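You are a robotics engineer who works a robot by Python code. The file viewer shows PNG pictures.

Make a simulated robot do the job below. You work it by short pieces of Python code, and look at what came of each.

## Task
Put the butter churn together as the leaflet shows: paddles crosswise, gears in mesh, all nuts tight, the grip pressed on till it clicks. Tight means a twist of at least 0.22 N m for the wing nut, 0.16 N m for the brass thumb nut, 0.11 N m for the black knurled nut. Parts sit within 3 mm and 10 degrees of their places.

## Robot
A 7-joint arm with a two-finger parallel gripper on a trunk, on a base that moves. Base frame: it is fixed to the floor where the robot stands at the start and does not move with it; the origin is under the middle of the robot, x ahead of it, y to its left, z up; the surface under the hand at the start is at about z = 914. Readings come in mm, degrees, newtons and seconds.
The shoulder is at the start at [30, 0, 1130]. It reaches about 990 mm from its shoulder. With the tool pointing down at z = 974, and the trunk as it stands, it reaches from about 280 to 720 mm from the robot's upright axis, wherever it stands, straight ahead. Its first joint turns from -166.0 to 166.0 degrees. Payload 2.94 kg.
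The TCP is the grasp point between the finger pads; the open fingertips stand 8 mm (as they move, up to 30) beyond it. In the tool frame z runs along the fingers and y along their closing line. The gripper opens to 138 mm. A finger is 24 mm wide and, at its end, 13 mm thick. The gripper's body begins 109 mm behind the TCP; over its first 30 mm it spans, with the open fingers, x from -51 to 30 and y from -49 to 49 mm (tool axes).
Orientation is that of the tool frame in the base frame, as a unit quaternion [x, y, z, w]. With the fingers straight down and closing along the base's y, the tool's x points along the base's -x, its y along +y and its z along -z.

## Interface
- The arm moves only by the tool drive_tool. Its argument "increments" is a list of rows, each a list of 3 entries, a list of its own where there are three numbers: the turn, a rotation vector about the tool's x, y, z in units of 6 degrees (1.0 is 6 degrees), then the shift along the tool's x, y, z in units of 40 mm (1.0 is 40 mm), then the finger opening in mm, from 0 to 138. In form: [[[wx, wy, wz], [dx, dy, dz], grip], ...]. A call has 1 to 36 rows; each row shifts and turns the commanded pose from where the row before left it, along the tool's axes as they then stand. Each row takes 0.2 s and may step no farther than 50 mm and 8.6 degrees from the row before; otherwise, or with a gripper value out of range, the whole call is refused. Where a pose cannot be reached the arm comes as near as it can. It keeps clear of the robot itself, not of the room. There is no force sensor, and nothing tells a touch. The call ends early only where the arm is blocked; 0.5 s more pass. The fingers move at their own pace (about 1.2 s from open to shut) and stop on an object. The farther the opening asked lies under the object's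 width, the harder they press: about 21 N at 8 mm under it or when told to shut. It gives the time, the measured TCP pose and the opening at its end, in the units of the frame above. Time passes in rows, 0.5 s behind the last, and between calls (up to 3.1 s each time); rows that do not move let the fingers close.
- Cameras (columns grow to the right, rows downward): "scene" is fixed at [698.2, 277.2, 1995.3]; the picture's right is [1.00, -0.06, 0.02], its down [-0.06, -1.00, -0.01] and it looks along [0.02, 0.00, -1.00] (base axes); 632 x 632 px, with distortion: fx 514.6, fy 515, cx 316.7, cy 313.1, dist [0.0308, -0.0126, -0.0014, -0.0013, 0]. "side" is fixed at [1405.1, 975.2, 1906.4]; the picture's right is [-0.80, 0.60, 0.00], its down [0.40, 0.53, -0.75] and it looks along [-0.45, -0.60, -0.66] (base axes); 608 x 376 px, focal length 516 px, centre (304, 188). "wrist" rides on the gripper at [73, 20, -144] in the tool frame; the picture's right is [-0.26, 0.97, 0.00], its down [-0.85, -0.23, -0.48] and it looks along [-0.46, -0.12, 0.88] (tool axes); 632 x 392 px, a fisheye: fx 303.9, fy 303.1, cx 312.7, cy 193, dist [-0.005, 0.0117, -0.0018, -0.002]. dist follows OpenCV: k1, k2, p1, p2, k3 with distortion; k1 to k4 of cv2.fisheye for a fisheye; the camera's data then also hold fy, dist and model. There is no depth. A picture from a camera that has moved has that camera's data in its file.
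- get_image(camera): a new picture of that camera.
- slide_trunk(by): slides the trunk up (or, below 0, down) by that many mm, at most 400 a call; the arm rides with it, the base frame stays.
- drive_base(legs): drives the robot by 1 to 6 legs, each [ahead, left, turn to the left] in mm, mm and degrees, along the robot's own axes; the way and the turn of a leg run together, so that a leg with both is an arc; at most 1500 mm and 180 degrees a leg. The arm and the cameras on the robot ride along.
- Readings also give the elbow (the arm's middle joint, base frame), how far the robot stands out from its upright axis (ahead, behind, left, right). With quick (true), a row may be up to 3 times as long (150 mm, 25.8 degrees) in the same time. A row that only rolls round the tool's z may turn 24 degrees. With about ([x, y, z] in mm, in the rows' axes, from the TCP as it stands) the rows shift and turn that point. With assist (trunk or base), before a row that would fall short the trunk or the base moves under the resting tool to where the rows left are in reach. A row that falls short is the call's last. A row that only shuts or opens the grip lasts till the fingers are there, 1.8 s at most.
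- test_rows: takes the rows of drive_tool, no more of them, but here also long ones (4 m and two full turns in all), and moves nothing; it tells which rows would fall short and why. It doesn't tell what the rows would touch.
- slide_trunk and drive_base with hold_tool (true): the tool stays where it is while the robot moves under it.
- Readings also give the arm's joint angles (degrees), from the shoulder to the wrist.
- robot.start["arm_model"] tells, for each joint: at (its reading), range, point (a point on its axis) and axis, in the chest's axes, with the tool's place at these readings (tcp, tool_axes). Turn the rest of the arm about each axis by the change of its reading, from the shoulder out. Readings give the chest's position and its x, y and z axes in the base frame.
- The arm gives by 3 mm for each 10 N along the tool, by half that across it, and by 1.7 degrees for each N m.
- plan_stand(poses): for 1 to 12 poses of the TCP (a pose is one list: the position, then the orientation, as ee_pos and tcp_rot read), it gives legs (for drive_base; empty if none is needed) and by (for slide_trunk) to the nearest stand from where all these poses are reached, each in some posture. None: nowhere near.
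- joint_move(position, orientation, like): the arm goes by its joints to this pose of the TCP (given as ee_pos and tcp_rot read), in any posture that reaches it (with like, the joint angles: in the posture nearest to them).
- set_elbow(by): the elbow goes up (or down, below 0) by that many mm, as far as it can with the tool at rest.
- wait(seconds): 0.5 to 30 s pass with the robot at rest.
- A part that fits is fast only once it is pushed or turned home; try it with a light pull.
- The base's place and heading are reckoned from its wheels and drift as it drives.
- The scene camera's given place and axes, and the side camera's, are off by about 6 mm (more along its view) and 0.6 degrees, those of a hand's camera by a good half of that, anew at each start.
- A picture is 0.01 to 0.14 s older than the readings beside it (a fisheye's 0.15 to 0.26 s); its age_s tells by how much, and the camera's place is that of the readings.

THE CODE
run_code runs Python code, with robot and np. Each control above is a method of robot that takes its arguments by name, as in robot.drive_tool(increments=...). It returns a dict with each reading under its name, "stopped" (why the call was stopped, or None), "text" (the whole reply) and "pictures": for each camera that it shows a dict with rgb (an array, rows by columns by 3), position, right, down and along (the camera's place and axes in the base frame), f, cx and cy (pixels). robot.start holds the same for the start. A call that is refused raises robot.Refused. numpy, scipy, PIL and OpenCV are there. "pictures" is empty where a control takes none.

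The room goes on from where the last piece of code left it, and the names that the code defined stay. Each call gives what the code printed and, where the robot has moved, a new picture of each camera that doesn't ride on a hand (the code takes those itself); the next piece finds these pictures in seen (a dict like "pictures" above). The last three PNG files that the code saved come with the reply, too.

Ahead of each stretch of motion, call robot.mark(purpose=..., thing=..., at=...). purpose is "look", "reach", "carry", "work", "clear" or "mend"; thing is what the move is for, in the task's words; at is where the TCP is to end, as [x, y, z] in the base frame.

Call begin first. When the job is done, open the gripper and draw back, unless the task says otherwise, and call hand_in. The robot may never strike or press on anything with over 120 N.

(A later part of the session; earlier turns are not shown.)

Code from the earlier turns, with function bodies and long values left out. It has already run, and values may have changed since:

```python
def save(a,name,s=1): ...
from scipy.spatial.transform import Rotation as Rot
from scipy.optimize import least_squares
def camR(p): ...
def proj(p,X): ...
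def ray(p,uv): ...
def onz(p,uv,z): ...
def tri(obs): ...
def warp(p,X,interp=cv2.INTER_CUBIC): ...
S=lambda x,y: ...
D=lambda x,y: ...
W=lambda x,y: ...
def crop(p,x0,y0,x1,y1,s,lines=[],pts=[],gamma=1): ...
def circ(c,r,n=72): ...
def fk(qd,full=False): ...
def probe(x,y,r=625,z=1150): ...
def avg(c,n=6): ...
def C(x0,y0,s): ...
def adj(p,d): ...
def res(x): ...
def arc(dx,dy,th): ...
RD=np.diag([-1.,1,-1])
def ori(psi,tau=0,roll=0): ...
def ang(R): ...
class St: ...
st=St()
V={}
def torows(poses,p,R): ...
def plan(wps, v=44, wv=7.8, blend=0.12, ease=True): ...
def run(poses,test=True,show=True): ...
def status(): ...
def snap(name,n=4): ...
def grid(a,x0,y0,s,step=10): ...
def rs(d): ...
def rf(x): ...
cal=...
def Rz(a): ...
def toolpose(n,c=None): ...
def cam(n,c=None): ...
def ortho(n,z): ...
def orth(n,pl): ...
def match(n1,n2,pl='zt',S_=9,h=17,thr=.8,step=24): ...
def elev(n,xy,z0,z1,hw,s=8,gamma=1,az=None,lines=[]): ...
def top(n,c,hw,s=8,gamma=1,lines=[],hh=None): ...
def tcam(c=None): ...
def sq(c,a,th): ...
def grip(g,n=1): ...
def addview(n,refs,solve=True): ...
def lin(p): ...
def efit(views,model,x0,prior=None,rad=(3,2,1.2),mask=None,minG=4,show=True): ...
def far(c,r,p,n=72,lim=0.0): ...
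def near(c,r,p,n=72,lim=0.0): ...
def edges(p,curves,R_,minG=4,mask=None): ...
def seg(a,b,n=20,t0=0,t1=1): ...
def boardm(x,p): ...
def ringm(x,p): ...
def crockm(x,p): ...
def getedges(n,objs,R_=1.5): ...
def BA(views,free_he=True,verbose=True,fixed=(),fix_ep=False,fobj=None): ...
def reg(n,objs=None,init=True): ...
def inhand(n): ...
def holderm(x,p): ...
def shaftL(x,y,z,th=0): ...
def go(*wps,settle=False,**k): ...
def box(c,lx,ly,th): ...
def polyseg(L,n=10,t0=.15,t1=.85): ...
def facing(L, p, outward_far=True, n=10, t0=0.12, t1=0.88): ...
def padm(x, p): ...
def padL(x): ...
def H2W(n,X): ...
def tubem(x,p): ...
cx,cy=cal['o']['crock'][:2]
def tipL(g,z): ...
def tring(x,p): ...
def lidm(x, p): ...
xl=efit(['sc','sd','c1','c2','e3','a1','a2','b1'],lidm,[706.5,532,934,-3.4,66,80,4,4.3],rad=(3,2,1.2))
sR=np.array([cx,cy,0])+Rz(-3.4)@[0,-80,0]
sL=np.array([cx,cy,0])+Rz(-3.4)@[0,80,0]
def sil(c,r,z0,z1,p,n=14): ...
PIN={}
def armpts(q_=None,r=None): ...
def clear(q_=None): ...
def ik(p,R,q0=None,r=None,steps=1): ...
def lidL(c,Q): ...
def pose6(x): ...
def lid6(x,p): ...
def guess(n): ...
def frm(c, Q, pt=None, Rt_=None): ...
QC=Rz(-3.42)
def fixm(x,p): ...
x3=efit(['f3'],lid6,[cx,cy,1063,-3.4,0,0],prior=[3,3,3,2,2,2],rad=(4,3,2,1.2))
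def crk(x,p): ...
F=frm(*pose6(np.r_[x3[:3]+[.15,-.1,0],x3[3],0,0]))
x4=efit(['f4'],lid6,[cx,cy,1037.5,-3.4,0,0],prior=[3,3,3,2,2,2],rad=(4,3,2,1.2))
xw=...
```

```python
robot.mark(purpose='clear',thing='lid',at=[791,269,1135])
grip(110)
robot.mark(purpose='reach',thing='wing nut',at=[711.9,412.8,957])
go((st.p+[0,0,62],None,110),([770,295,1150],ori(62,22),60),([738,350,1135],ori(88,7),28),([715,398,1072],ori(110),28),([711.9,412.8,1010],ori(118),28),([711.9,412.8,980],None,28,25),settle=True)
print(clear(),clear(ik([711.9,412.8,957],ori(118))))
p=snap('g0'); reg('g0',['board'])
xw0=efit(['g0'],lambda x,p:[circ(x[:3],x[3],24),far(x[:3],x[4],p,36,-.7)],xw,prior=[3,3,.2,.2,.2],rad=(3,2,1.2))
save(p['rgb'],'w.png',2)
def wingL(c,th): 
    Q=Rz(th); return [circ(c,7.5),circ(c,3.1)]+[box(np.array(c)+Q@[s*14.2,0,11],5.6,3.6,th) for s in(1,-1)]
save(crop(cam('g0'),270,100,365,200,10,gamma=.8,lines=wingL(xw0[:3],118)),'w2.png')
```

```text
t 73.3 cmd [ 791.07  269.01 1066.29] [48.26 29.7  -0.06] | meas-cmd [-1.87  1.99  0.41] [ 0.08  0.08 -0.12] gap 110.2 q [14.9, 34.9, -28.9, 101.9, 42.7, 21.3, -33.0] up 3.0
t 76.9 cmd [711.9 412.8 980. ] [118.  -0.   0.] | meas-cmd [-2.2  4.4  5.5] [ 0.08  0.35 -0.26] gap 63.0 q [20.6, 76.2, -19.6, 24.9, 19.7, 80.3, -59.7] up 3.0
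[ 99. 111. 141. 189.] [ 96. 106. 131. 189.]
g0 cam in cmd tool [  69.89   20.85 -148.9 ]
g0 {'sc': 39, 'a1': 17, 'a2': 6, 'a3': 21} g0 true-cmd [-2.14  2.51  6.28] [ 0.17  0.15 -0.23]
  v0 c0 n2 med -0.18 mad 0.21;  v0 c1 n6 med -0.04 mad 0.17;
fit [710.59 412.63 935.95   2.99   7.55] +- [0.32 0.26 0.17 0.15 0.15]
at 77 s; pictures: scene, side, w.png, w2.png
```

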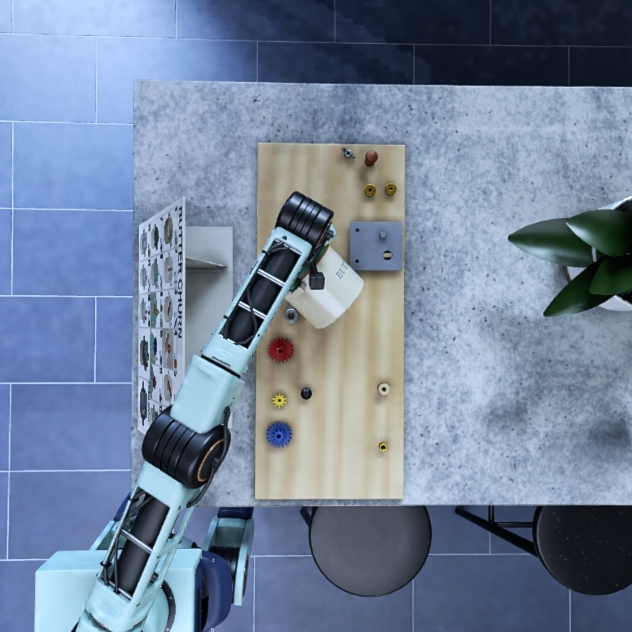

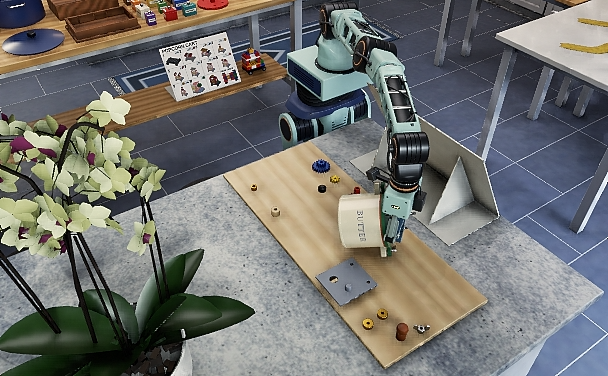

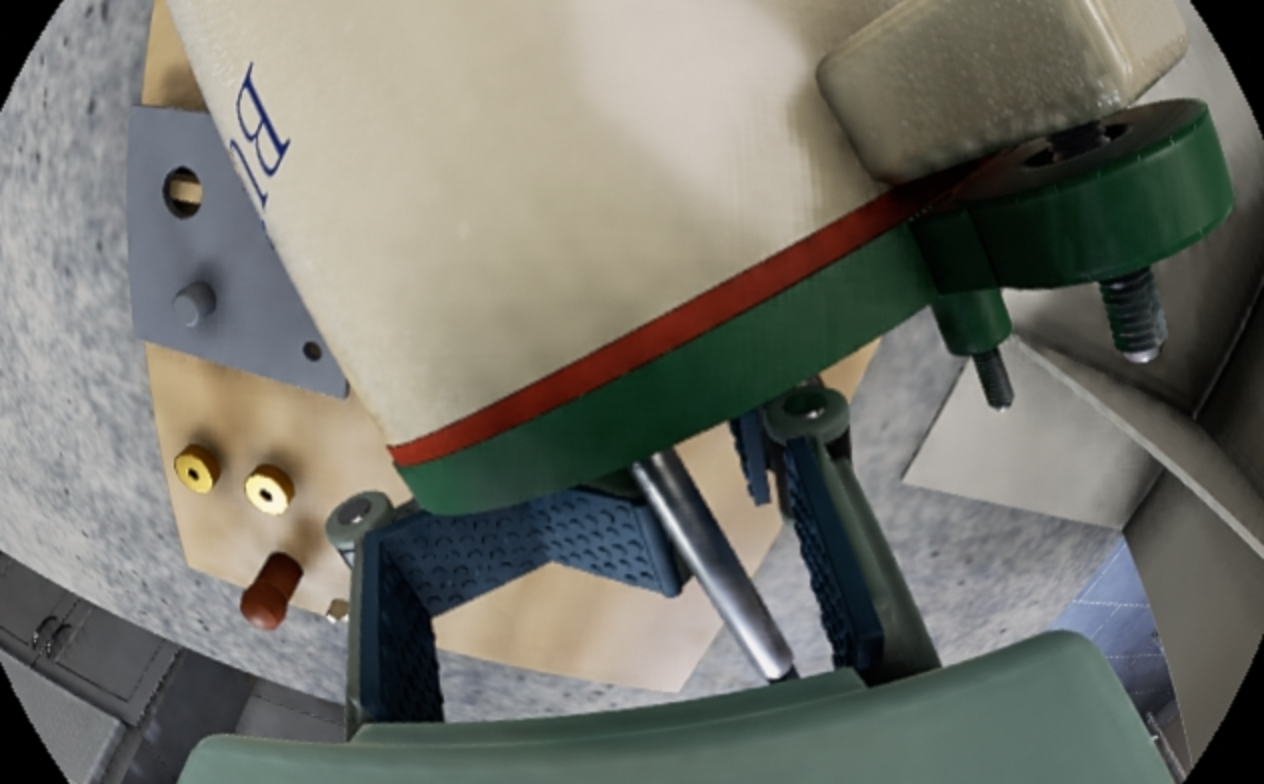

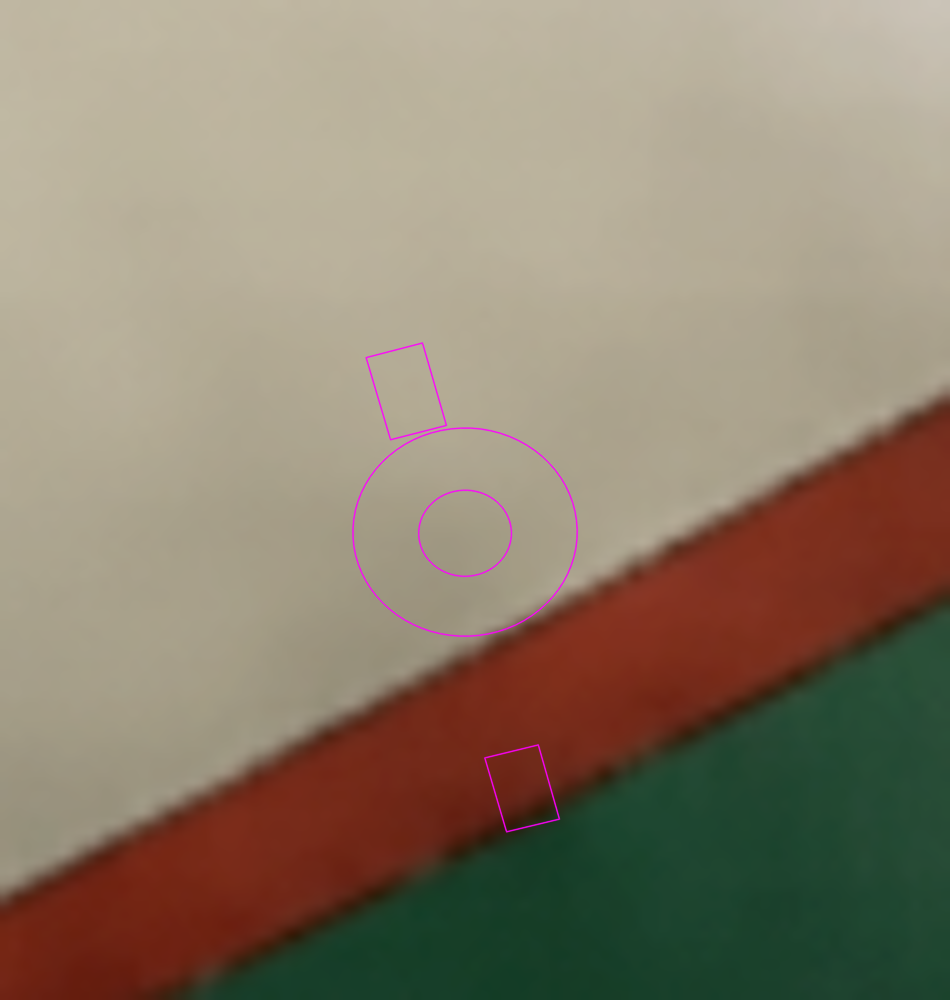

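```python
print(st.last['text'])
V['sc1']=avg('scene',4); V['sd1']=avg('side',4)
save(crop(cam('sc1'),250,180,410,380,7,gamma=.8),'s.png'); save(crop(cam('sd1'),310,150,450,300,9,gamma=.8),'d.png')
save(crop(cam('g0'),150,130,632,392,3.6,gamma=.6),'w.png')
```

```text
clock: 76.9
ee_pos: [709.7, 417.2, 985.5]
tcp_rot: [0.856, -0.517, -0.003, 0.001]
finger_gap: 63.0
joint angles: [20.6, 76.2, -19.6, 24.9, 19.7, 80.3, -59.7]
elbow: [536.0, 111.7, 1284.4]
joints allow a turn about the tool's z of: [240.0, -110.0]
trunk travel left (down, up): [-450.0, 3.0]
robot x, y, heading: [383.2, -237.5, 86.9]
stands out: [725.0, 283.0, 283.0, 354.0]
chest position: [380.1, -240.1, 1229.3]
chest axes: [[0.0543, 0.9985, 0.0], [-0.9985, 0.0543, -0.0004], [-0.0004, 0.0, 1.0]]
scene noise 1.1189280747012509
side noise 1.0837910923691023
at 77 s; pictures: s.png, d.png, w.png
```

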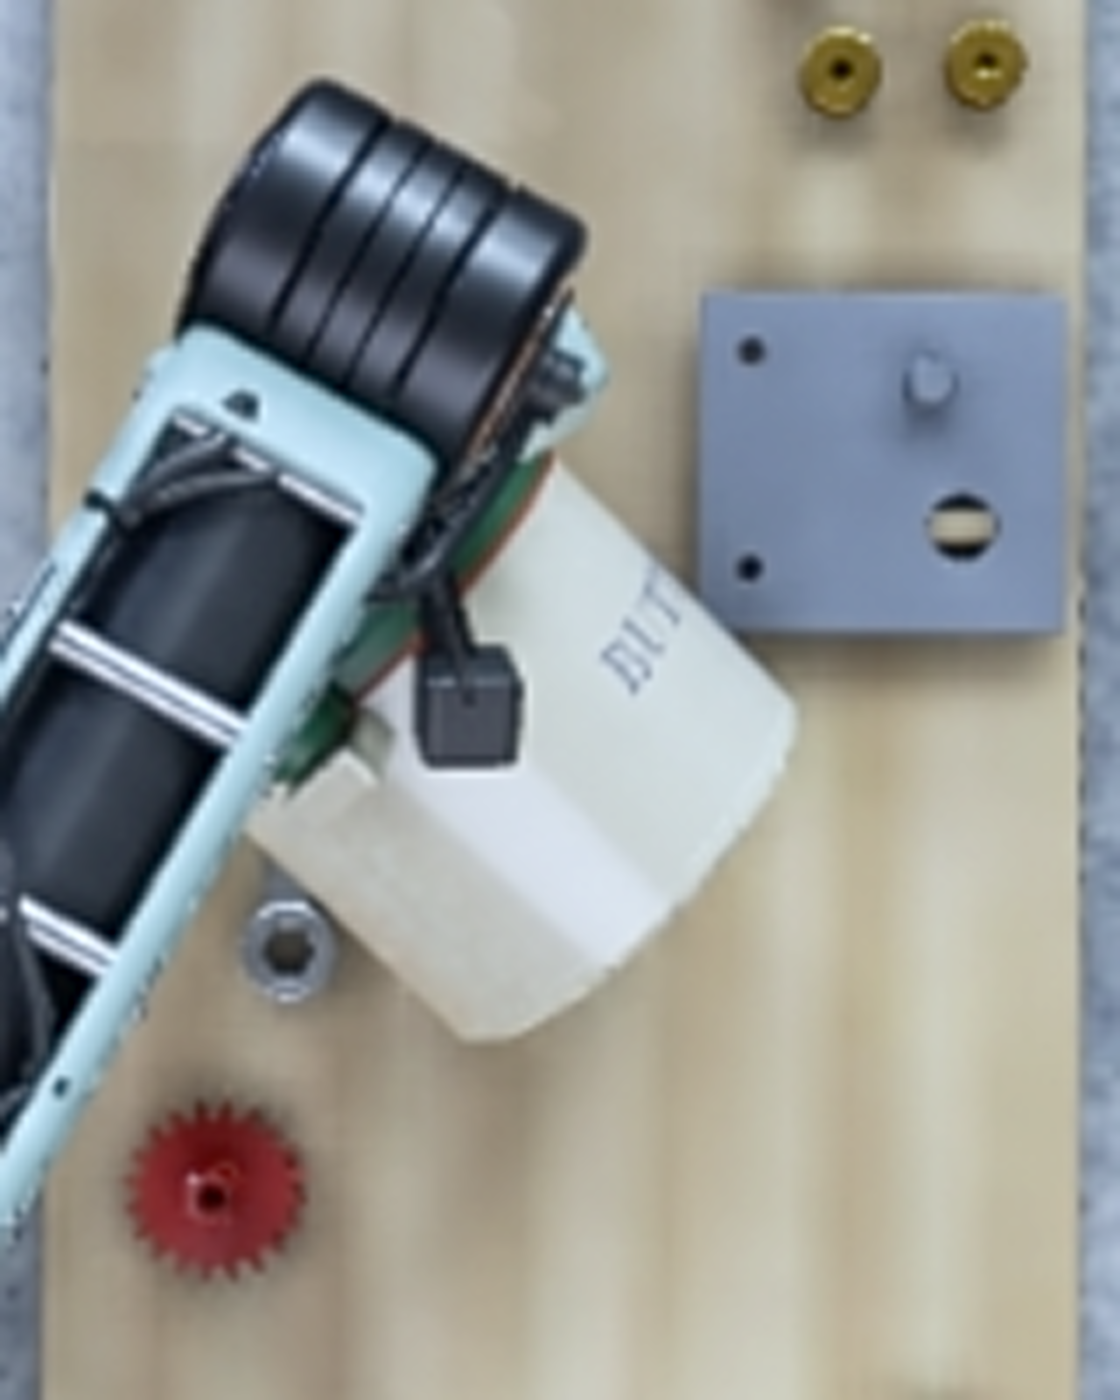

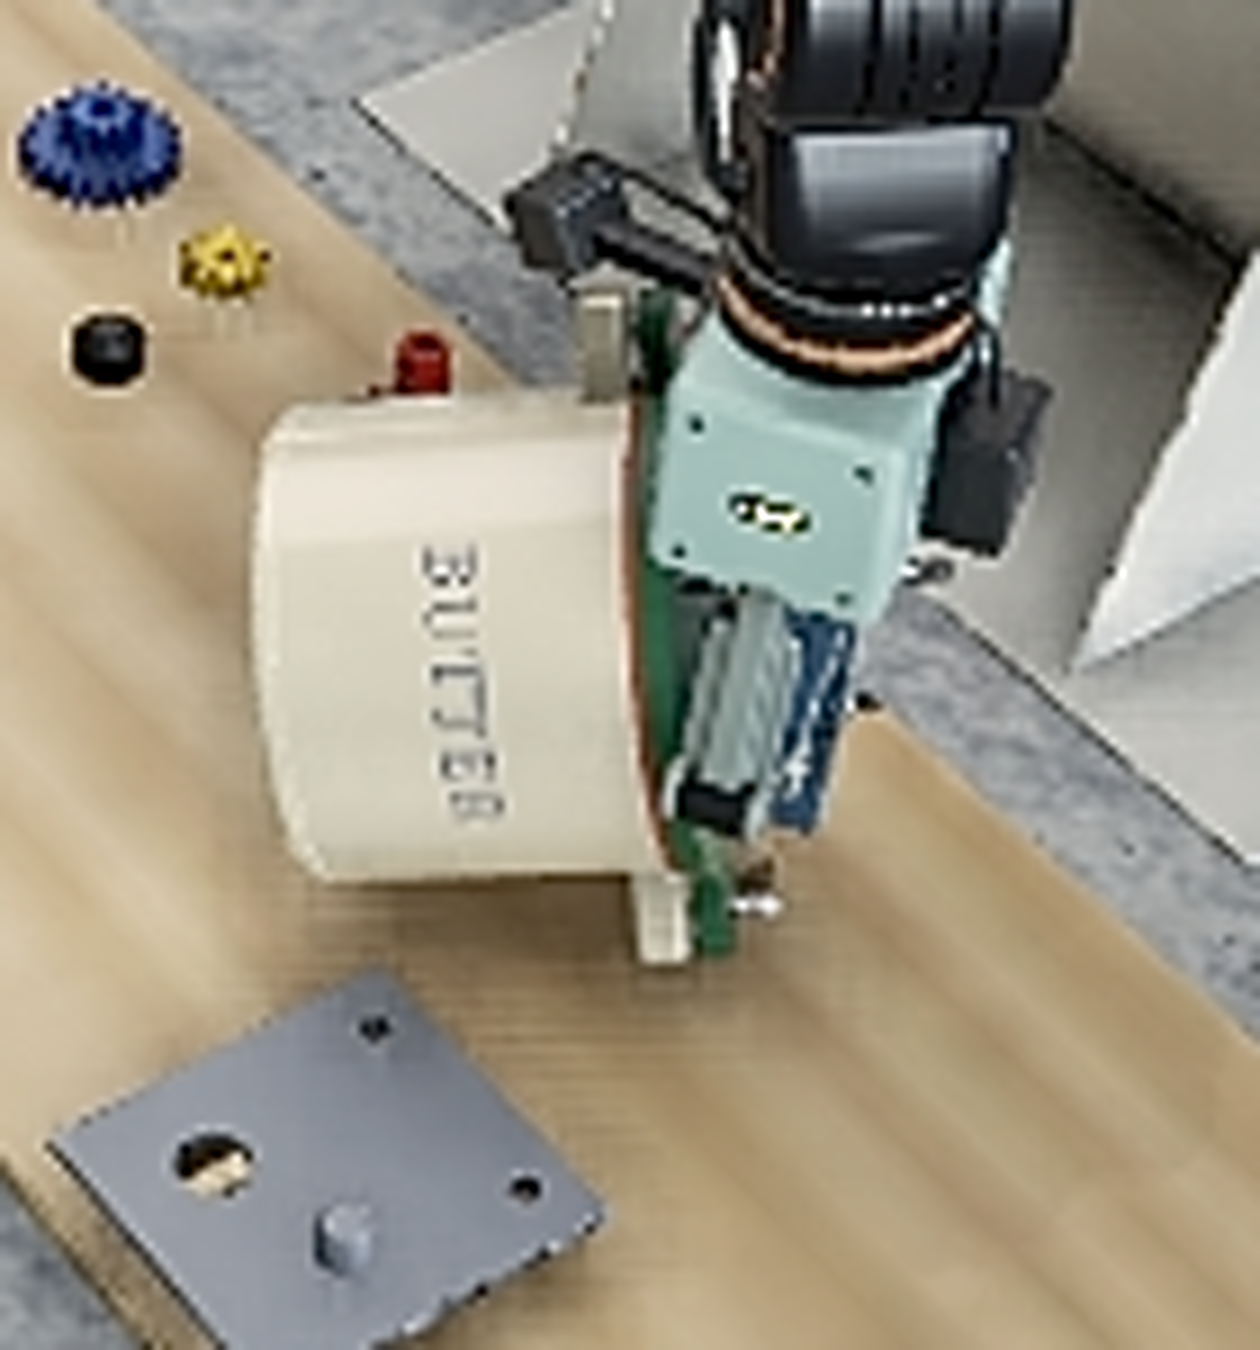

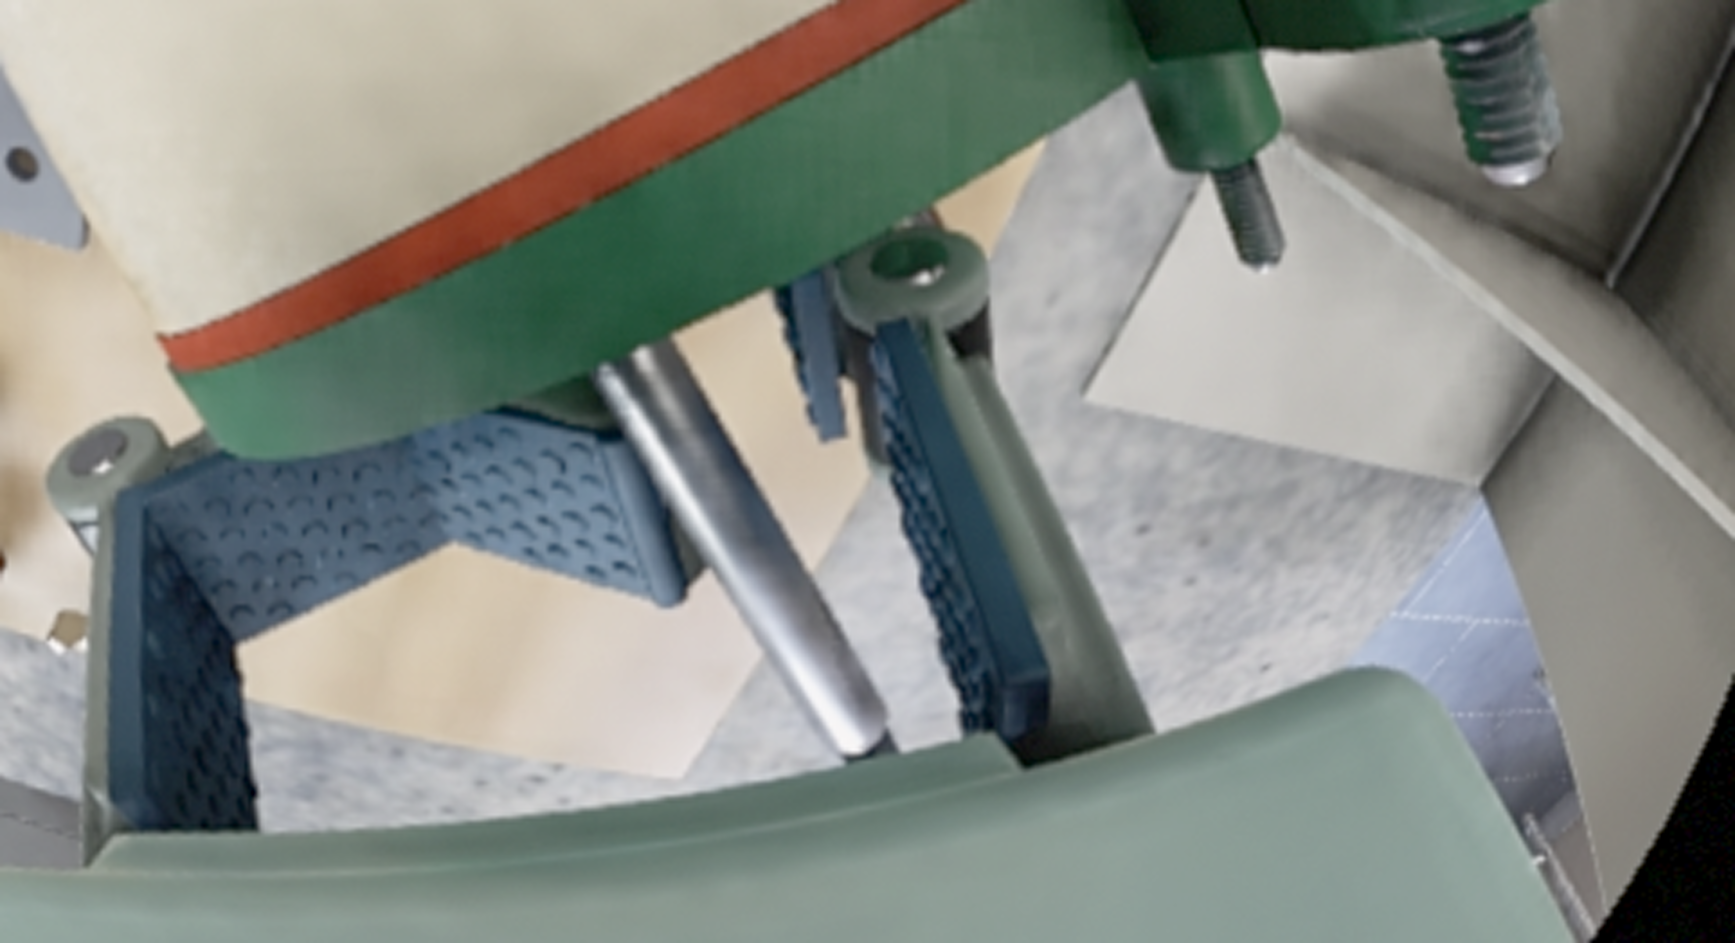

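```python
ds=C(310,150,9); ss=C(250,180,7); ww=C(150,130,3.6)
LZ=11.7
PP=[('g0',[0,-80,24],ww(1512,172)),('g0',[-30,-32,LZ+43],ww(1263,263)),('g0',[33,-18.8,LZ+60],ww(862,735)),('g0',[-30,-32,LZ+27],ww(1228,142)),('sd1',[33,-18.8,LZ+70],ds(948,570)),('sd1',[0,80,24],ds(778,905)),('sd1',[0,86,-5],ds(662,935)),('sd1',[0,-92,-5],ds(603,300)),('sc1',[0,-92,-5],ss(340,775))]
def rp(x):
    Q=Rot.from_rotvec(x[3:]).as_matrix(); return np.concatenate([proj(cam(n),x[:3]+Q@np.array(X,float))-uv for n,X,uv in PP])
az=np.radians(130); zc=np.array([np.cos(az),np.sin(az),0]); yc=np.array([0,0,-1.]); Q0=np.stack([np.cross(yc,zc),yc,zc],1)
o=least_squares(rp,np.r_[735,370,1010,Rot.from_matrix(Q0).as_rotvec()],loss='soft_l1'); print(o.fun)
xk=o.x; Qk=Rot.from_rotvec(xk[3:]).as_matrix()
def crock6(x,p):
    c=x[:3]; Q=Rot.from_rotvec(np.radians(x[3:6])).as_matrix()@Qk; pc=Q.T@(p['position']-c); pl=dict(position=pc)
    out=sil([0,0],65.8,-92,-3,pl,30)
    for z,r_ in[(0,65.8),(3.4,65.7),(LZ,67.9)]:
        L=circ([0,0,z],r_,120); out.append((L,((L[:,:2]@pc[:2])/r_-r_>25)&(np.abs(L[:,0])>18)))
    if p.get('model')=='fisheye': out+=sil(PIN['tall'],3.95,LZ+15,LZ+55,pl)+sil([0,-80],2.95,LZ+3,22,pl)+sil([-30,-32],7,LZ+18,LZ+26,pl)
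    else:
        L=circ([0,0,-98],65.3,120); out.append((L,((L[:,:2]@pc[:2])/65.8-65.8>25)))
    return [(l[0]@Q.T+c,l[1]) if isinstance(l,tuple) else l@Q.T+c for l in out]
xk=efit(['g0','sd1','sc1'],crock6,np.r_[xk[:3],0,0,0],rad=(4,3,2,1.2)); Qk=Rot.from_rotvec(np.radians(xk[3:6])).as_matrix()@Qk; ck=xk[:3]
print('rim centre',ck,'\naxes x,y,z\n',Qk.T)
def crockL(c,Q):
    L=[circ([0,0,z],65.8) for z in(0,-100)]+[box([0,s*79,z],26,26.5,0) for s in(1,-1) for z in(0,-10)]+[seg([0,s*80,0],[0,s*80,24],2) for s in(1,-1)]
    return [l@Q.T+c for l in L]+[(l,(0,255,0)) for l in lidL(c+Q@[0,0,LZ],Q)]+[(seg(c+Q@[*PIN[n],LZ],c+Q@[*PIN[n],LZ+h],2),(255,255,0)) for n,h in[('tall',70),('short',25),('postL',43),('postR',43)]]
for nm,X in dict(tall0=[33,-18.8,LZ],tall1=[33,-18.8,LZ+70],short0=[32.2,18.5,LZ],short1=[32.2,18.5,LZ+25],postL1=[-30,32,LZ+43],postR1=[-30,-32,LZ+43],lugL1=[13,92,0],lugL2=[-13,92,0],lidlugL=[0,93,LZ],bottom=[0,0,-100],mid=[0,0,-45]).items():
    w_=ck+Qk@np.array(X,float); t_,R_=toolpose('g0'); print(nm,w_,'in hand',RD@R_.T@(w_-t_))
print('lowest of base edge',(circ([0,0,-100],65.8)@Qk.T+ck)[np.argmin((circ([0,0,-100],65.8)@Qk.T+ck)[:,2])])
save(crop(cam('sc1'),250,180,410,380,6,gamma=.8,lines=crockL(ck,Qk)),'s.png'); save(crop(cam('sd1'),310,150,450,300,8,gamma=.8,lines=crockL(ck,Qk)),'d.png')
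save(crop(cam('g0'),0,0,632,392,2.6,gamma=.6,lines=crockL(ck,Qk)),'w.png')
```

```text
[-0.25  0.08  1.74  0.53 -0.18  0.11 -1.52 -1.03  1.24 -0.34 -0.48 -0.29  0.74 -0.79  0.7  -0.97 -1.76  1.42]
  v0 c0 n27 med 0.17 mad 0.43;  v0 c1 n3 med -0.46 mad 0.59;  v0 c2 n1 med 0.23 mad 0.23;  v0 c4 n16 med 0.13 mad 0.44;  v0 c5 n8 med -0.04 mad 0.04;  v0 c6 n14 med -0.04 mad 0.25;  v0 c7 n10 med 0.05 mad 0.13;  v0 c8 n7 med 1.00 mad 1.00;  v0 c9 n14 med -0.26 mad 0.26;  v0 c10 n11 med 0.25 mad 0.25;  v1 c0 n30 med -0.03 mad 0.16;  v1 c1 n26 med -0.03 mad 0.22;  v1 c2 n50 med 0.06 mad 0.18;  v1 c3 n15 med 1.06 mad 1.07;  v1 c4 n35 med 0.32 mad 0.43;  v1 c5 n59 med -0.31 mad 0.32;  v2 c0 n30 med 0.08 mad 0.08;  v2 c1 n29 med 0.09 mad 0.09;  v2 c2 n36 med 0.06 mad 0.19;  v2 c3 n17 med 0.06 mad 0.45;  v2 c4 n24 med 0.18 mad 0.68;  v2 c5 n57 med -0.19 mad 0.30;
fit [ 709.45  370.14 1011.79    1.32    0.39   -1.57] +- [0.03 0.05 0.03 0.05 0.04 0.03]
rim centre [ 709.45  370.14 1011.79] 
axes x,y,z
 [[ 0.71  0.51  0.49]
 [ 0.22  0.5  -0.84]
 [-0.67  0.7   0.24]]
tall0 [ 720.69  385.84 1046.53] in hand [-30.93   4.12  60.36]
tall1 [ 673.54  434.83 1063.2 ] in hand [34.44 23.02 76.76]
short0 [ 728.38  404.02 1014.87] in hand [-18.55 -11.19  28.67]
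short1 [ 711.54  421.52 1020.82] in hand [ 4.8  -4.44 34.53]
postL1 [658.54 409.01 983.28] in hand [18.28 48.25 -3.12]
postR1 [ 644.37  377.11 1036.93] in hand [-3.14 75.7  50.58]
lugL1 [738.99 422.64 941.05] in hand [ -7.3  -29.32 -45.17]
lugL2 [720.65 409.33 928.3 ] in hand [-10.58  -6.91 -57.94]
lidlugL [722.16 424.67 936.62] in hand [  2.32 -15.39 -49.65]
bottom [776.8  300.16 987.97] in hand [-133.11   -5.67    2.21]
mid [ 739.76  338.65 1001.07] in hand [-81.75   9.19  15.09]
lowest of base edge [766.21 311.72 924.07]
at 77 s; pictures: s.png, d.png, w.png
```

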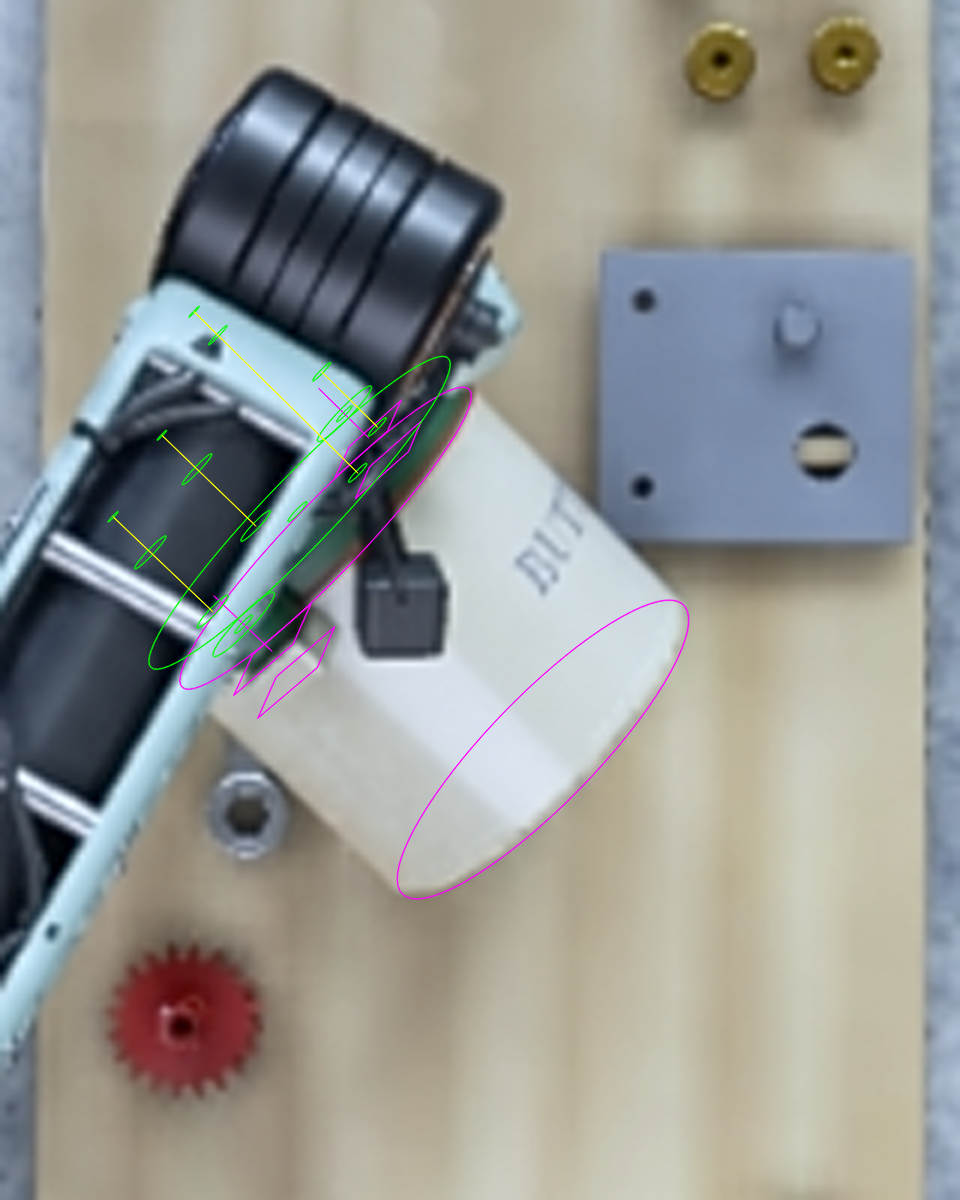

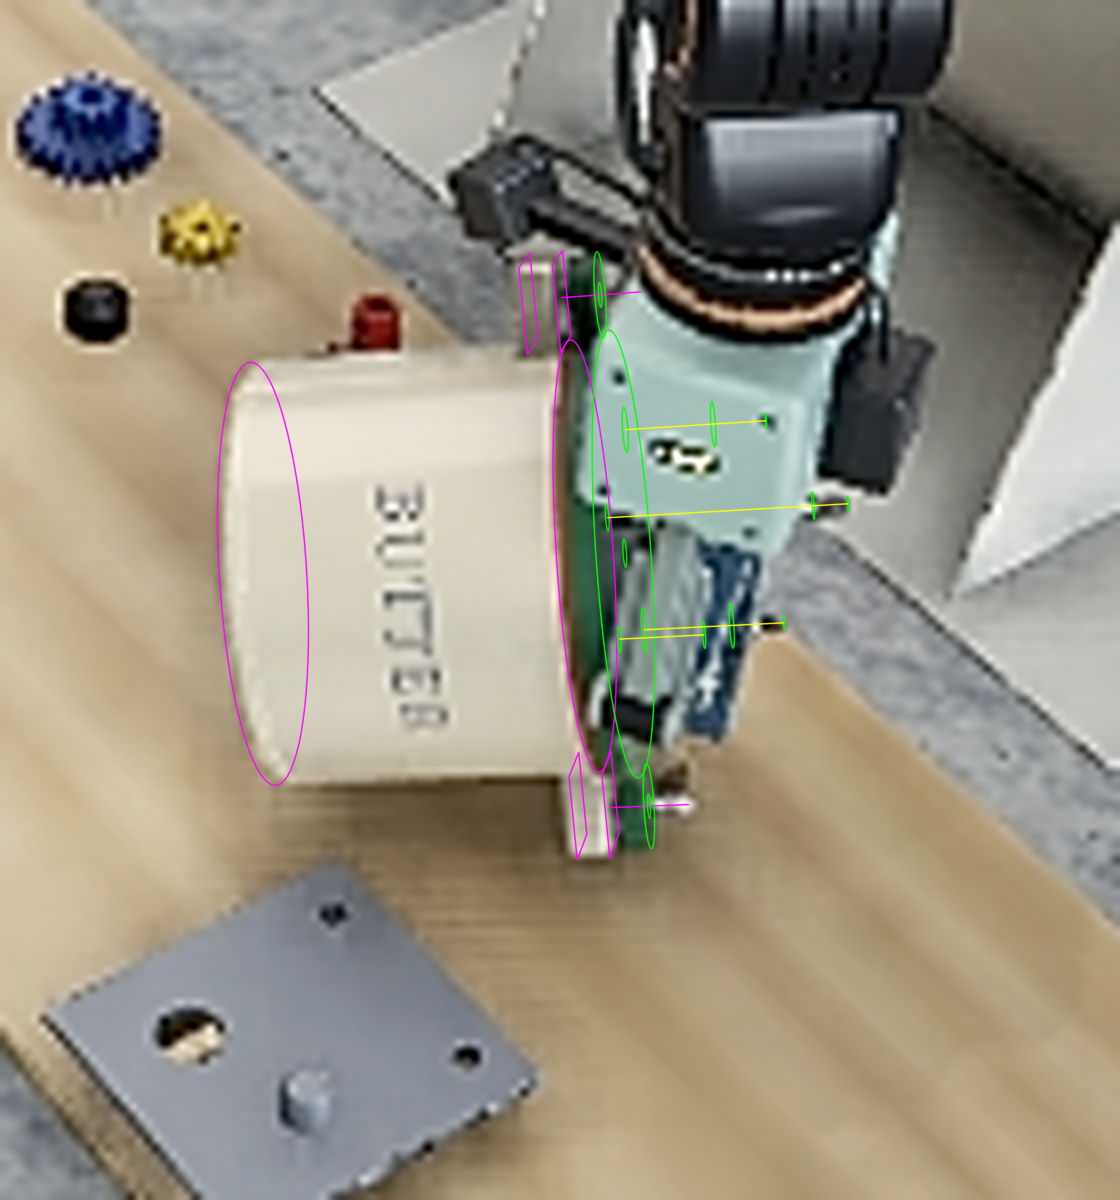

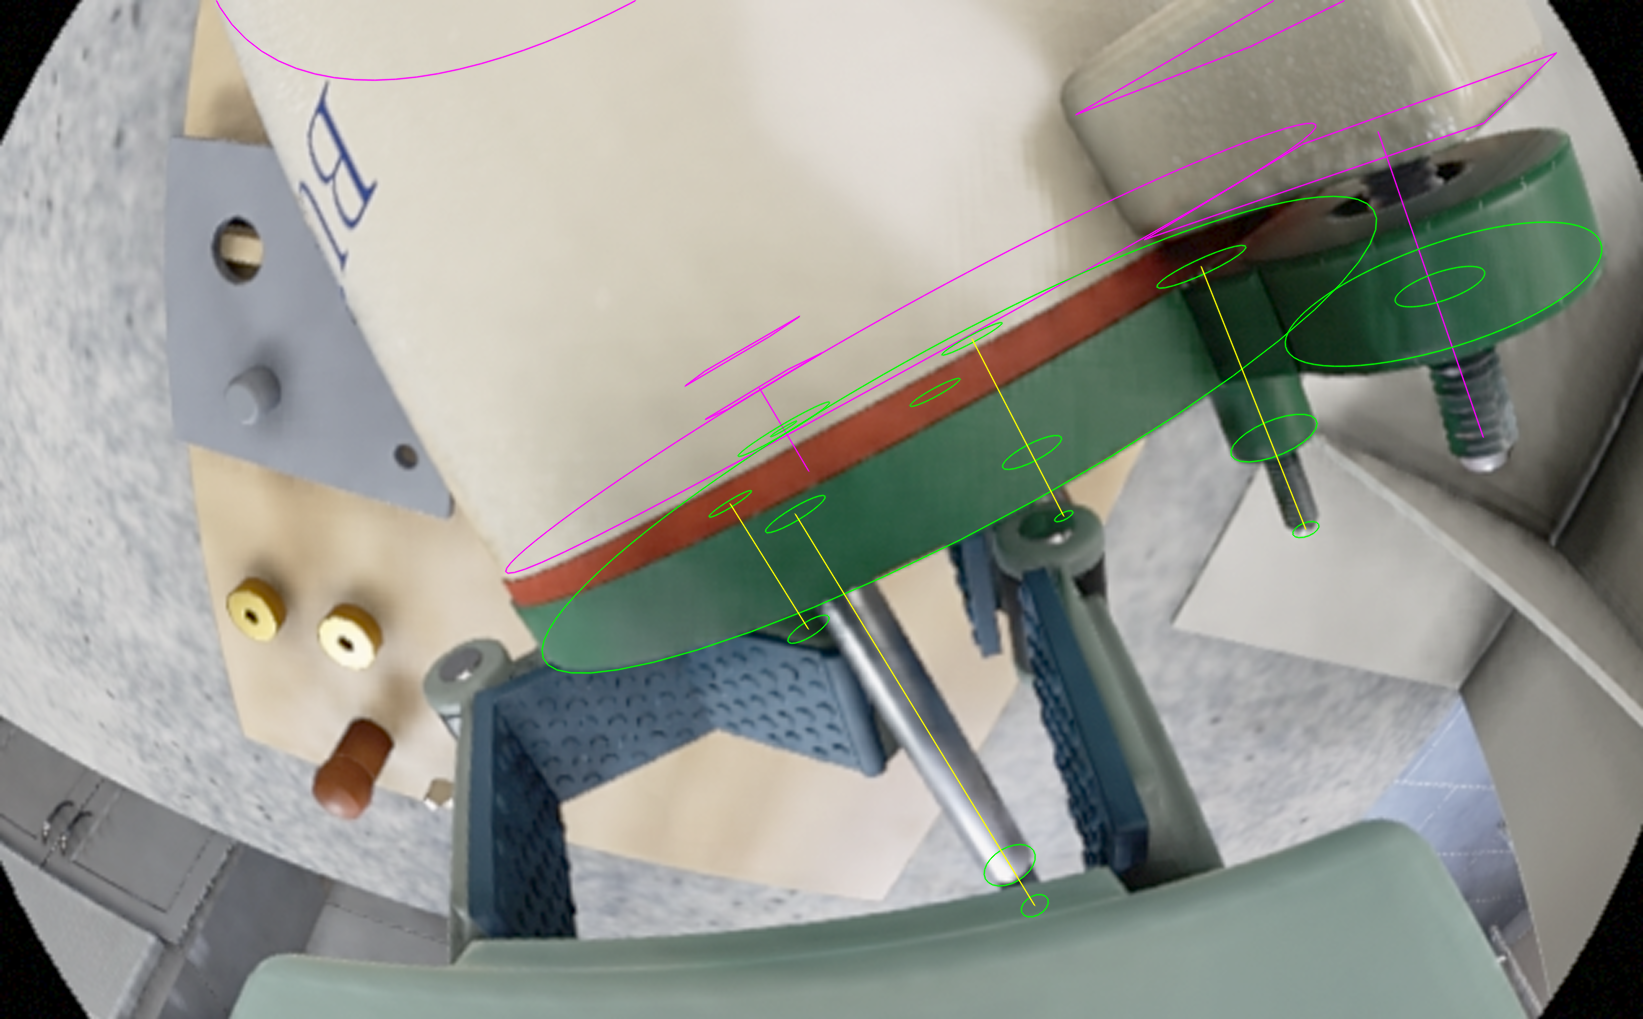

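```python
def crockfit(n,c0,Q0,fixedcams=True,rad=(4,3,2,1.2),show=False):
    global Qk
    Qk=Q0.copy(); vs=[n]
    if fixedcams:
        for a,b in(('sc1','scene'),('sd1','side')): V[a]=robot.get_image(camera=b)['pictures'][b]
        vs+=['sd1','sc1']
    x=efit(vs,crock6,np.r_[c0,0,0,0],rad=rad,show=show); Q=Rot.from_rotvec(np.radians(x[3:6])).as_matrix()@Qk; Qk=Q
    base=circ([0,0,-100],65.8,360)@Q.T+x[:3]; lug=np.array([[13,92,0],[-13,92,0],[13,92,-10],[-13,92,-10]])@Q.T+x[:3]
    print('rim',x[:3],'axis az/el',np.degrees([np.arctan2(Q[1,2],Q[0,2]),np.arcsin(Q[2,2])]),'lug axis',Q[:,1],'base low',base[base[:,2].argmin()],'lug low',lug[:,2].min().round(1))
    return x[:3],Q
def show3(n,c,Q):
    a=crop(cam('sc1'),260,220,410,380,5,gamma=.8,lines=crockL(c,Q)); b=crop(cam('sd1'),280,140,440,300,5,gamma=.8,lines=crockL(c,Q)); save(np.hstack([a,b]),'s.png')
    save(crop(cam(n),0,0,632,392,2.4,gamma=.6,lines=crockL(c,Q)[8:]),'w.png')
ck0,Qk0=ck.copy(),Qk.copy()
piv=np.array([709.8,415.3,0])+Rz(118)@[0,27,0]
p1=piv-Rz(131)@[0,27,0]+[0,0,1000]; print(p1)
robot.mark(purpose='mend',thing='crock',at=p1.round(1).tolist())
go(([711,414.5,987],ori(119),34,4),(p1,ori(131,2),42,4),wv=2.5,settle=True)
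p=snap('m1'); reg('m1',['board'])
ck,Qk=crockfit('m1',ck0,Qk0); show3('m1',ck,Qk)
```

```text
[ 706.34  420.34 1000.  ]
t 79.0 cmd [ 706.34  420.34 1000.  ] [131.   2.   0.] | meas-cmd [-1.14  3.16 -0.1 ] [ 0.18  0.19 -0.18] gap 50.9 q [21.1, 74.6, -17.2, 25.6, 18.9, 80.2, -72.8] up 3.0
m1 cam in cmd tool [  71.41   20.73 -143.48]
m1 {'sc': 63, 'a1': 11, 'a2': 6, 'a3': 13} m1 true-cmd [-0.41  0.39  0.4 ] [ 0.14  0.12 -0.28]
rim [ 707.43  369.4  1012.49] axis az/el [134.8   13.92] lug axis [ 0.18  0.48 -0.86] base low [764.6  311.69 924.57] lug low 925.3
at 83 s; pictures: scene, side, s.png, w.png
```

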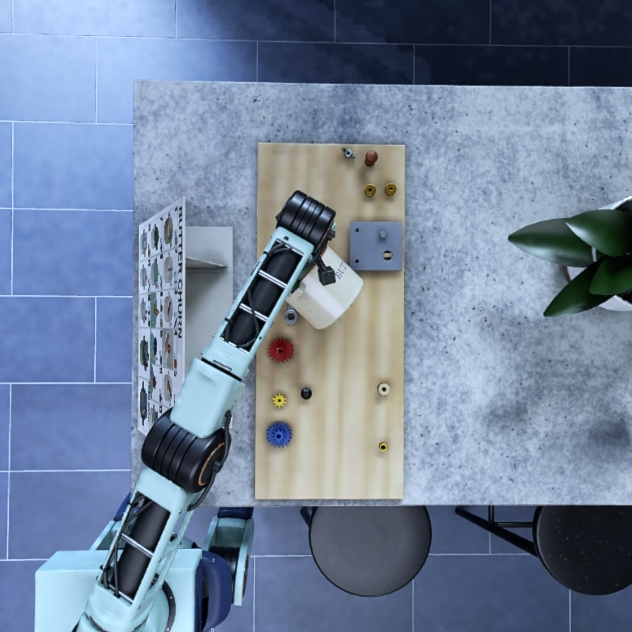

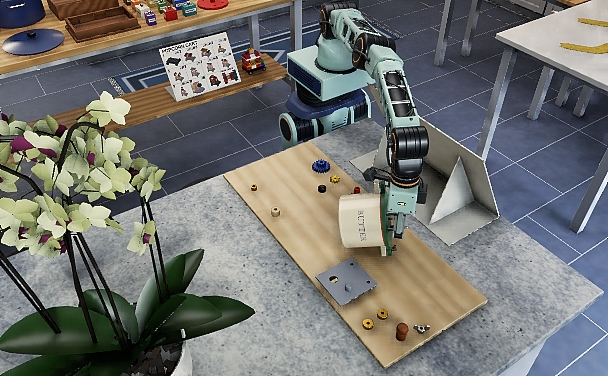

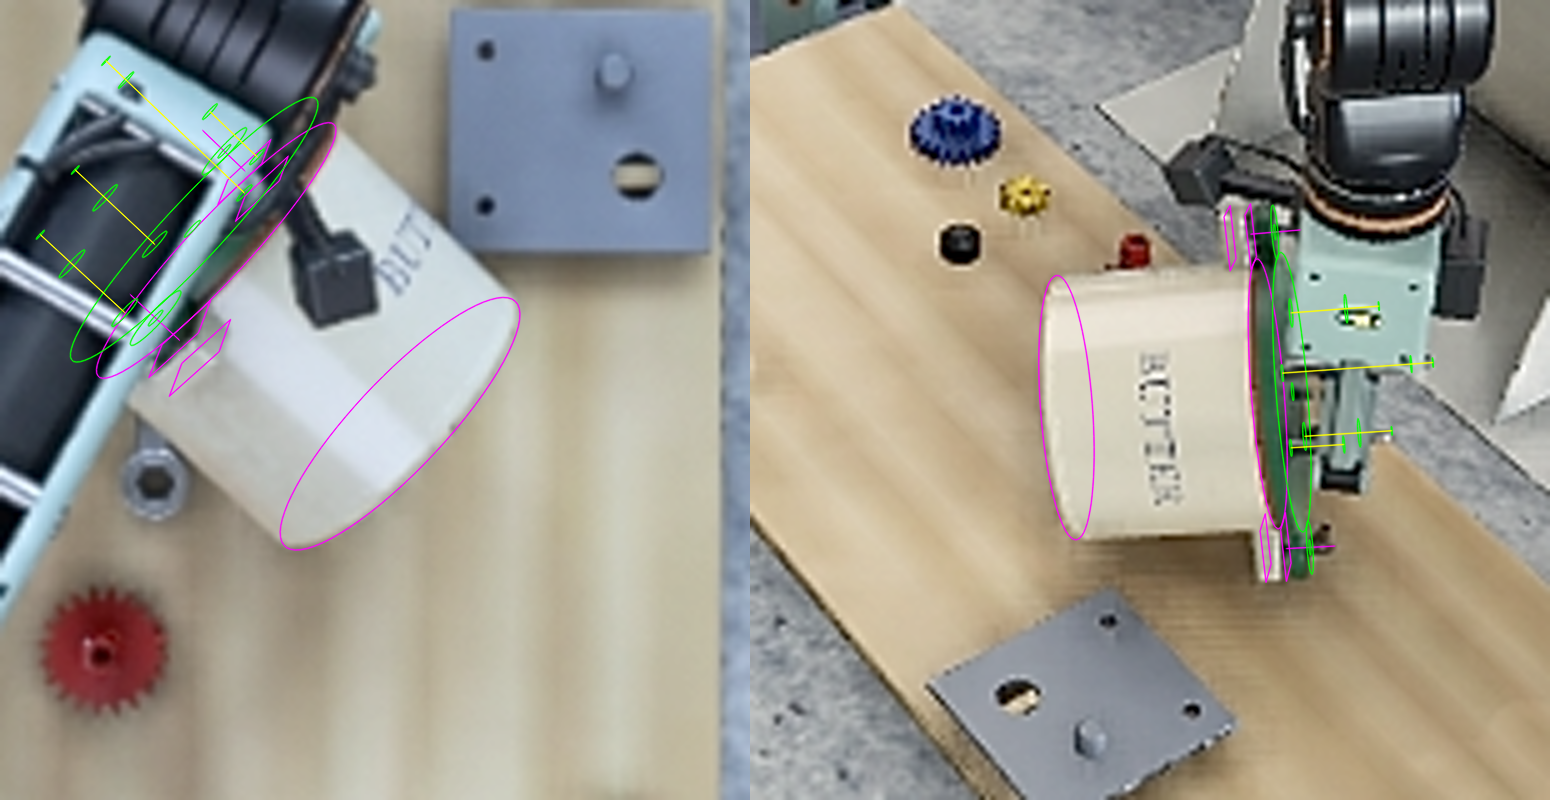

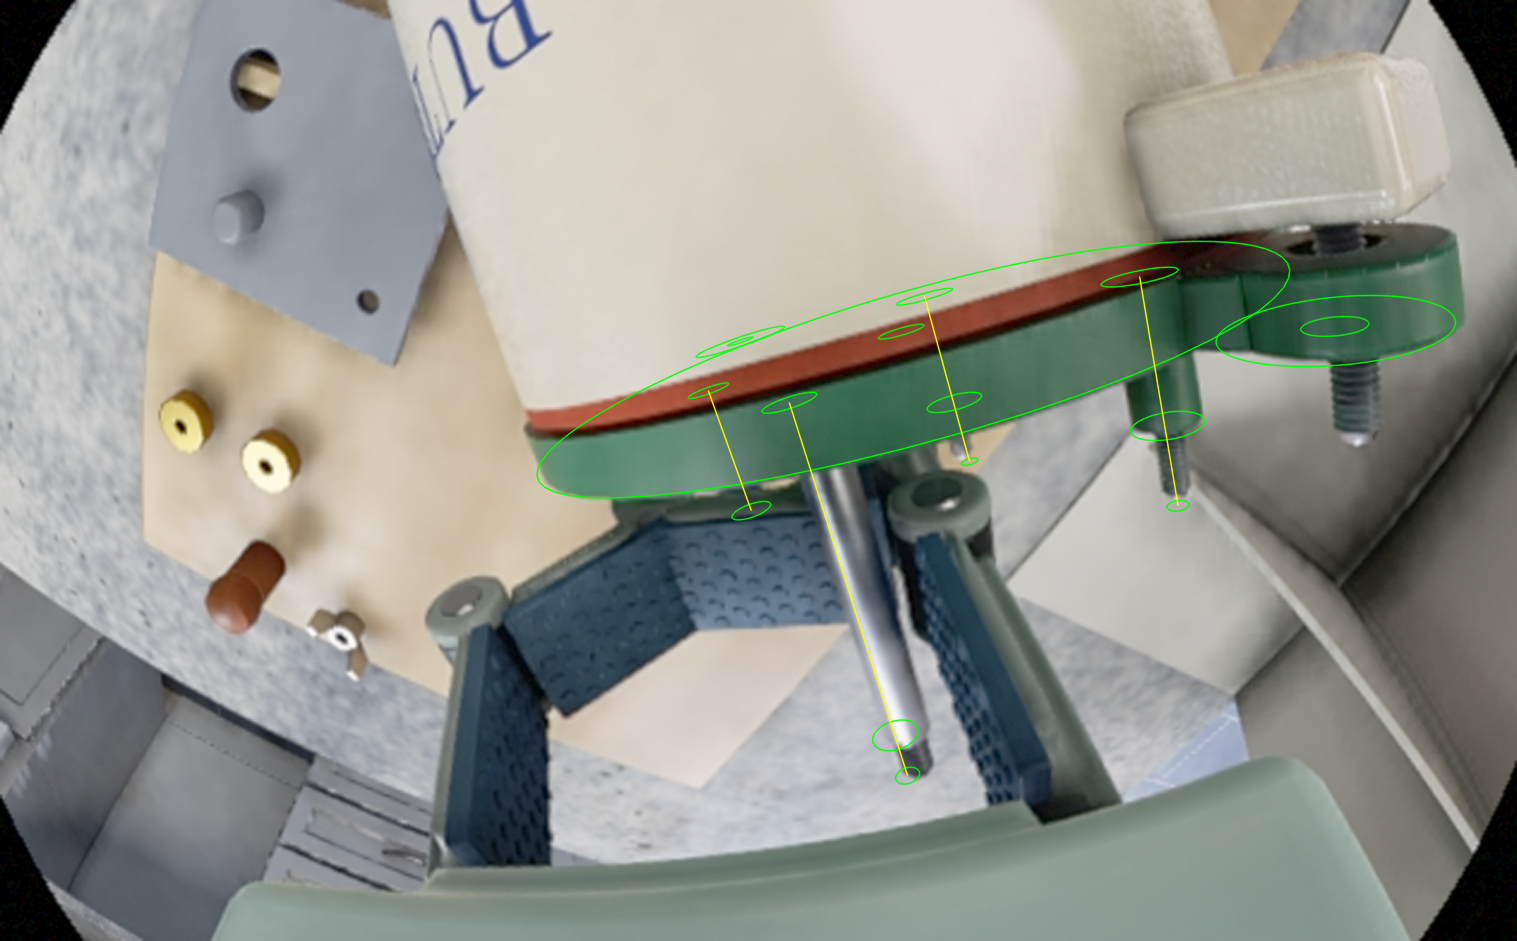

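```python
def crock6(x,p):
    c=x[:3]; Q=Rot.from_rotvec(np.radians(x[3:6])).as_matrix()@Qk; pc=Q.T@(p['position']-c); pl=dict(position=pc)
    out=sil([0,0],65.8,-92,-3,pl,30)
    if p.get('model')=='fisheye':
        L=circ([0,0,LZ],67.9,120); out.append((L,((L[:,:2]@pc[:2])/67.9-67.9>15)&(np.abs(L[:,0])>18)))
        out+=sil(PIN['tall'],3.95,LZ+8,LZ+57,pl,40)+sil([0,-80],2.8,LZ+3,22,pl)+sil([-30,-32],7,LZ+14,LZ+26,pl)+sil([-30,-32],2.8,LZ+30,LZ+41,pl)
    else:
        for z,r_ in[(0,65.8),(-98,65.3)]:
            L=circ([0,0,z],r_,120); out.append((L,((L[:,:2]@pc[:2])/r_-r_>25)&(np.abs(L[:,0])>18)))
    return [(l[0]@Q.T+c,l[1]) if isinstance(l,tuple) else l@Q.T+c for l in out]
def report(n):
    t_,R_=toolpose(n)
    for nm,X in dict(tall0=[33,-18.8,LZ],tall1=[33,-18.8,LZ+60],short0=[32.2,18.5,LZ],short1=[32.2,18.5,LZ+25],postL0=[-30,32,LZ],postL1=[-30,32,LZ+27]).items():
        w_=ck+Qk@np.array(X,float); print(nm,w_,'hand',RD@R_.T@(w_-t_))
wm=C(0,0,2.4)
PP=[('m1',[0,-80,24],wm(1357,438)),('m1',[-30,-32,LZ+43],wm(1177,494)),('m1',[33,-18.8,LZ+60],wm(908,735)),('m1',[33,-18.8,LZ+70],wm(917,770)),('m1',[-30,32,LZ+43],wm(962,452)),('m1',[-30,-32,LZ+27],wm(1165,420))]
def rp2(x):
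    Q=Rot.from_rotvec(np.radians(x[3:])).as_matrix()@Qk; return np.r_[np.concatenate([proj(cam(n),x[:3]+Q@np.array(X,float))-uv for n,X,uv in PP]),(x[:3]-ck)/1.5,x[3:]/1.5]
o=least_squares(rp2,np.r_[ck,0,0,0]); print(o.x,o.fun)
ck,Qk=crockfit('m1',o.x[:3],Rot.from_rotvec(np.radians(o.x[3:])).as_matrix()@Qk,rad=(2,1.5,1.2),show=True); report('m1'); show3('m1',ck,Qk)
```

```text
[ 708.06  368.8  1013.27    0.45   -2.78    0.05] [-0.31  0.2  -0.14  0.83 -0.65 -1.15  0.66  0.62  0.1   0.84  0.56 -1.12  0.42 -0.39  0.52  0.3  -1.86  0.04]
  v0 c0 n21 med 0.21 mad 0.29;  v0 c1 n4 med -0.72 mad 0.72;  v0 c2 n22 med 0.04 mad 0.27;  v0 c3 n21 med 0.08 mad 0.20;  v0 c4 n30 med -0.06 mad 0.17;  v0 c5 n11 med 0.21 mad 0.21;  v0 c6 n9 med -0.16 mad 0.22;  v0 c7 n9 med -0.16 mad 0.16;  v0 c8 n13 med -0.03 mad 0.09;  v0 c9 n14 med 0.13 mad 0.13;  v0 c10 n13 med -0.19 mad 0.19;  v1 c0 n30 med 0.09 mad 0.14;  v1 c1 n28 med 0.59 mad 0.59;  v1 c2 n50 med 0.00 mad 0.17;  v1 c3 n50 med -0.18 mad 0.18;  v2 c0 n29 med 0.09 mad 0.09;  v2 c1 n30 med 0.10 mad 0.12;  v2 c2 n39 med 0.21 mad 0.32;  v2 c3 n47 med -0.07 mad 0.18;
fit [ 707.37  368.99 1012.44    1.22    0.31   -0.5 ] +- [0.04 0.06 0.02 0.06 0.04 0.02]
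rim [ 707.37  368.99 1012.44] axis az/el [135.04  13.35] lug axis [ 0.22  0.5  -0.83] base low [765.4  310.9  925.33] lug low 926.8
tall0 [ 717.9   384.84 1047.33] hand [-33.19  14.33  48.24]
tall1 [ 676.6   426.09 1061.18] hand [25.51 18.73 59.85]
short0 [ 725.67  403.2  1015.79] hand [-25.55  -3.53  16.39]
short1 [ 708.45  420.39 1021.56] hand [-1.09 -1.7  21.23]
postL0 [685.75 377.45 973.43] hand [-20.65  43.52 -26.19]
postL1 [667.16 396.02 979.66] hand [  5.76  45.5  -20.97]
at 85 s; pictures: s.png, w.png
```

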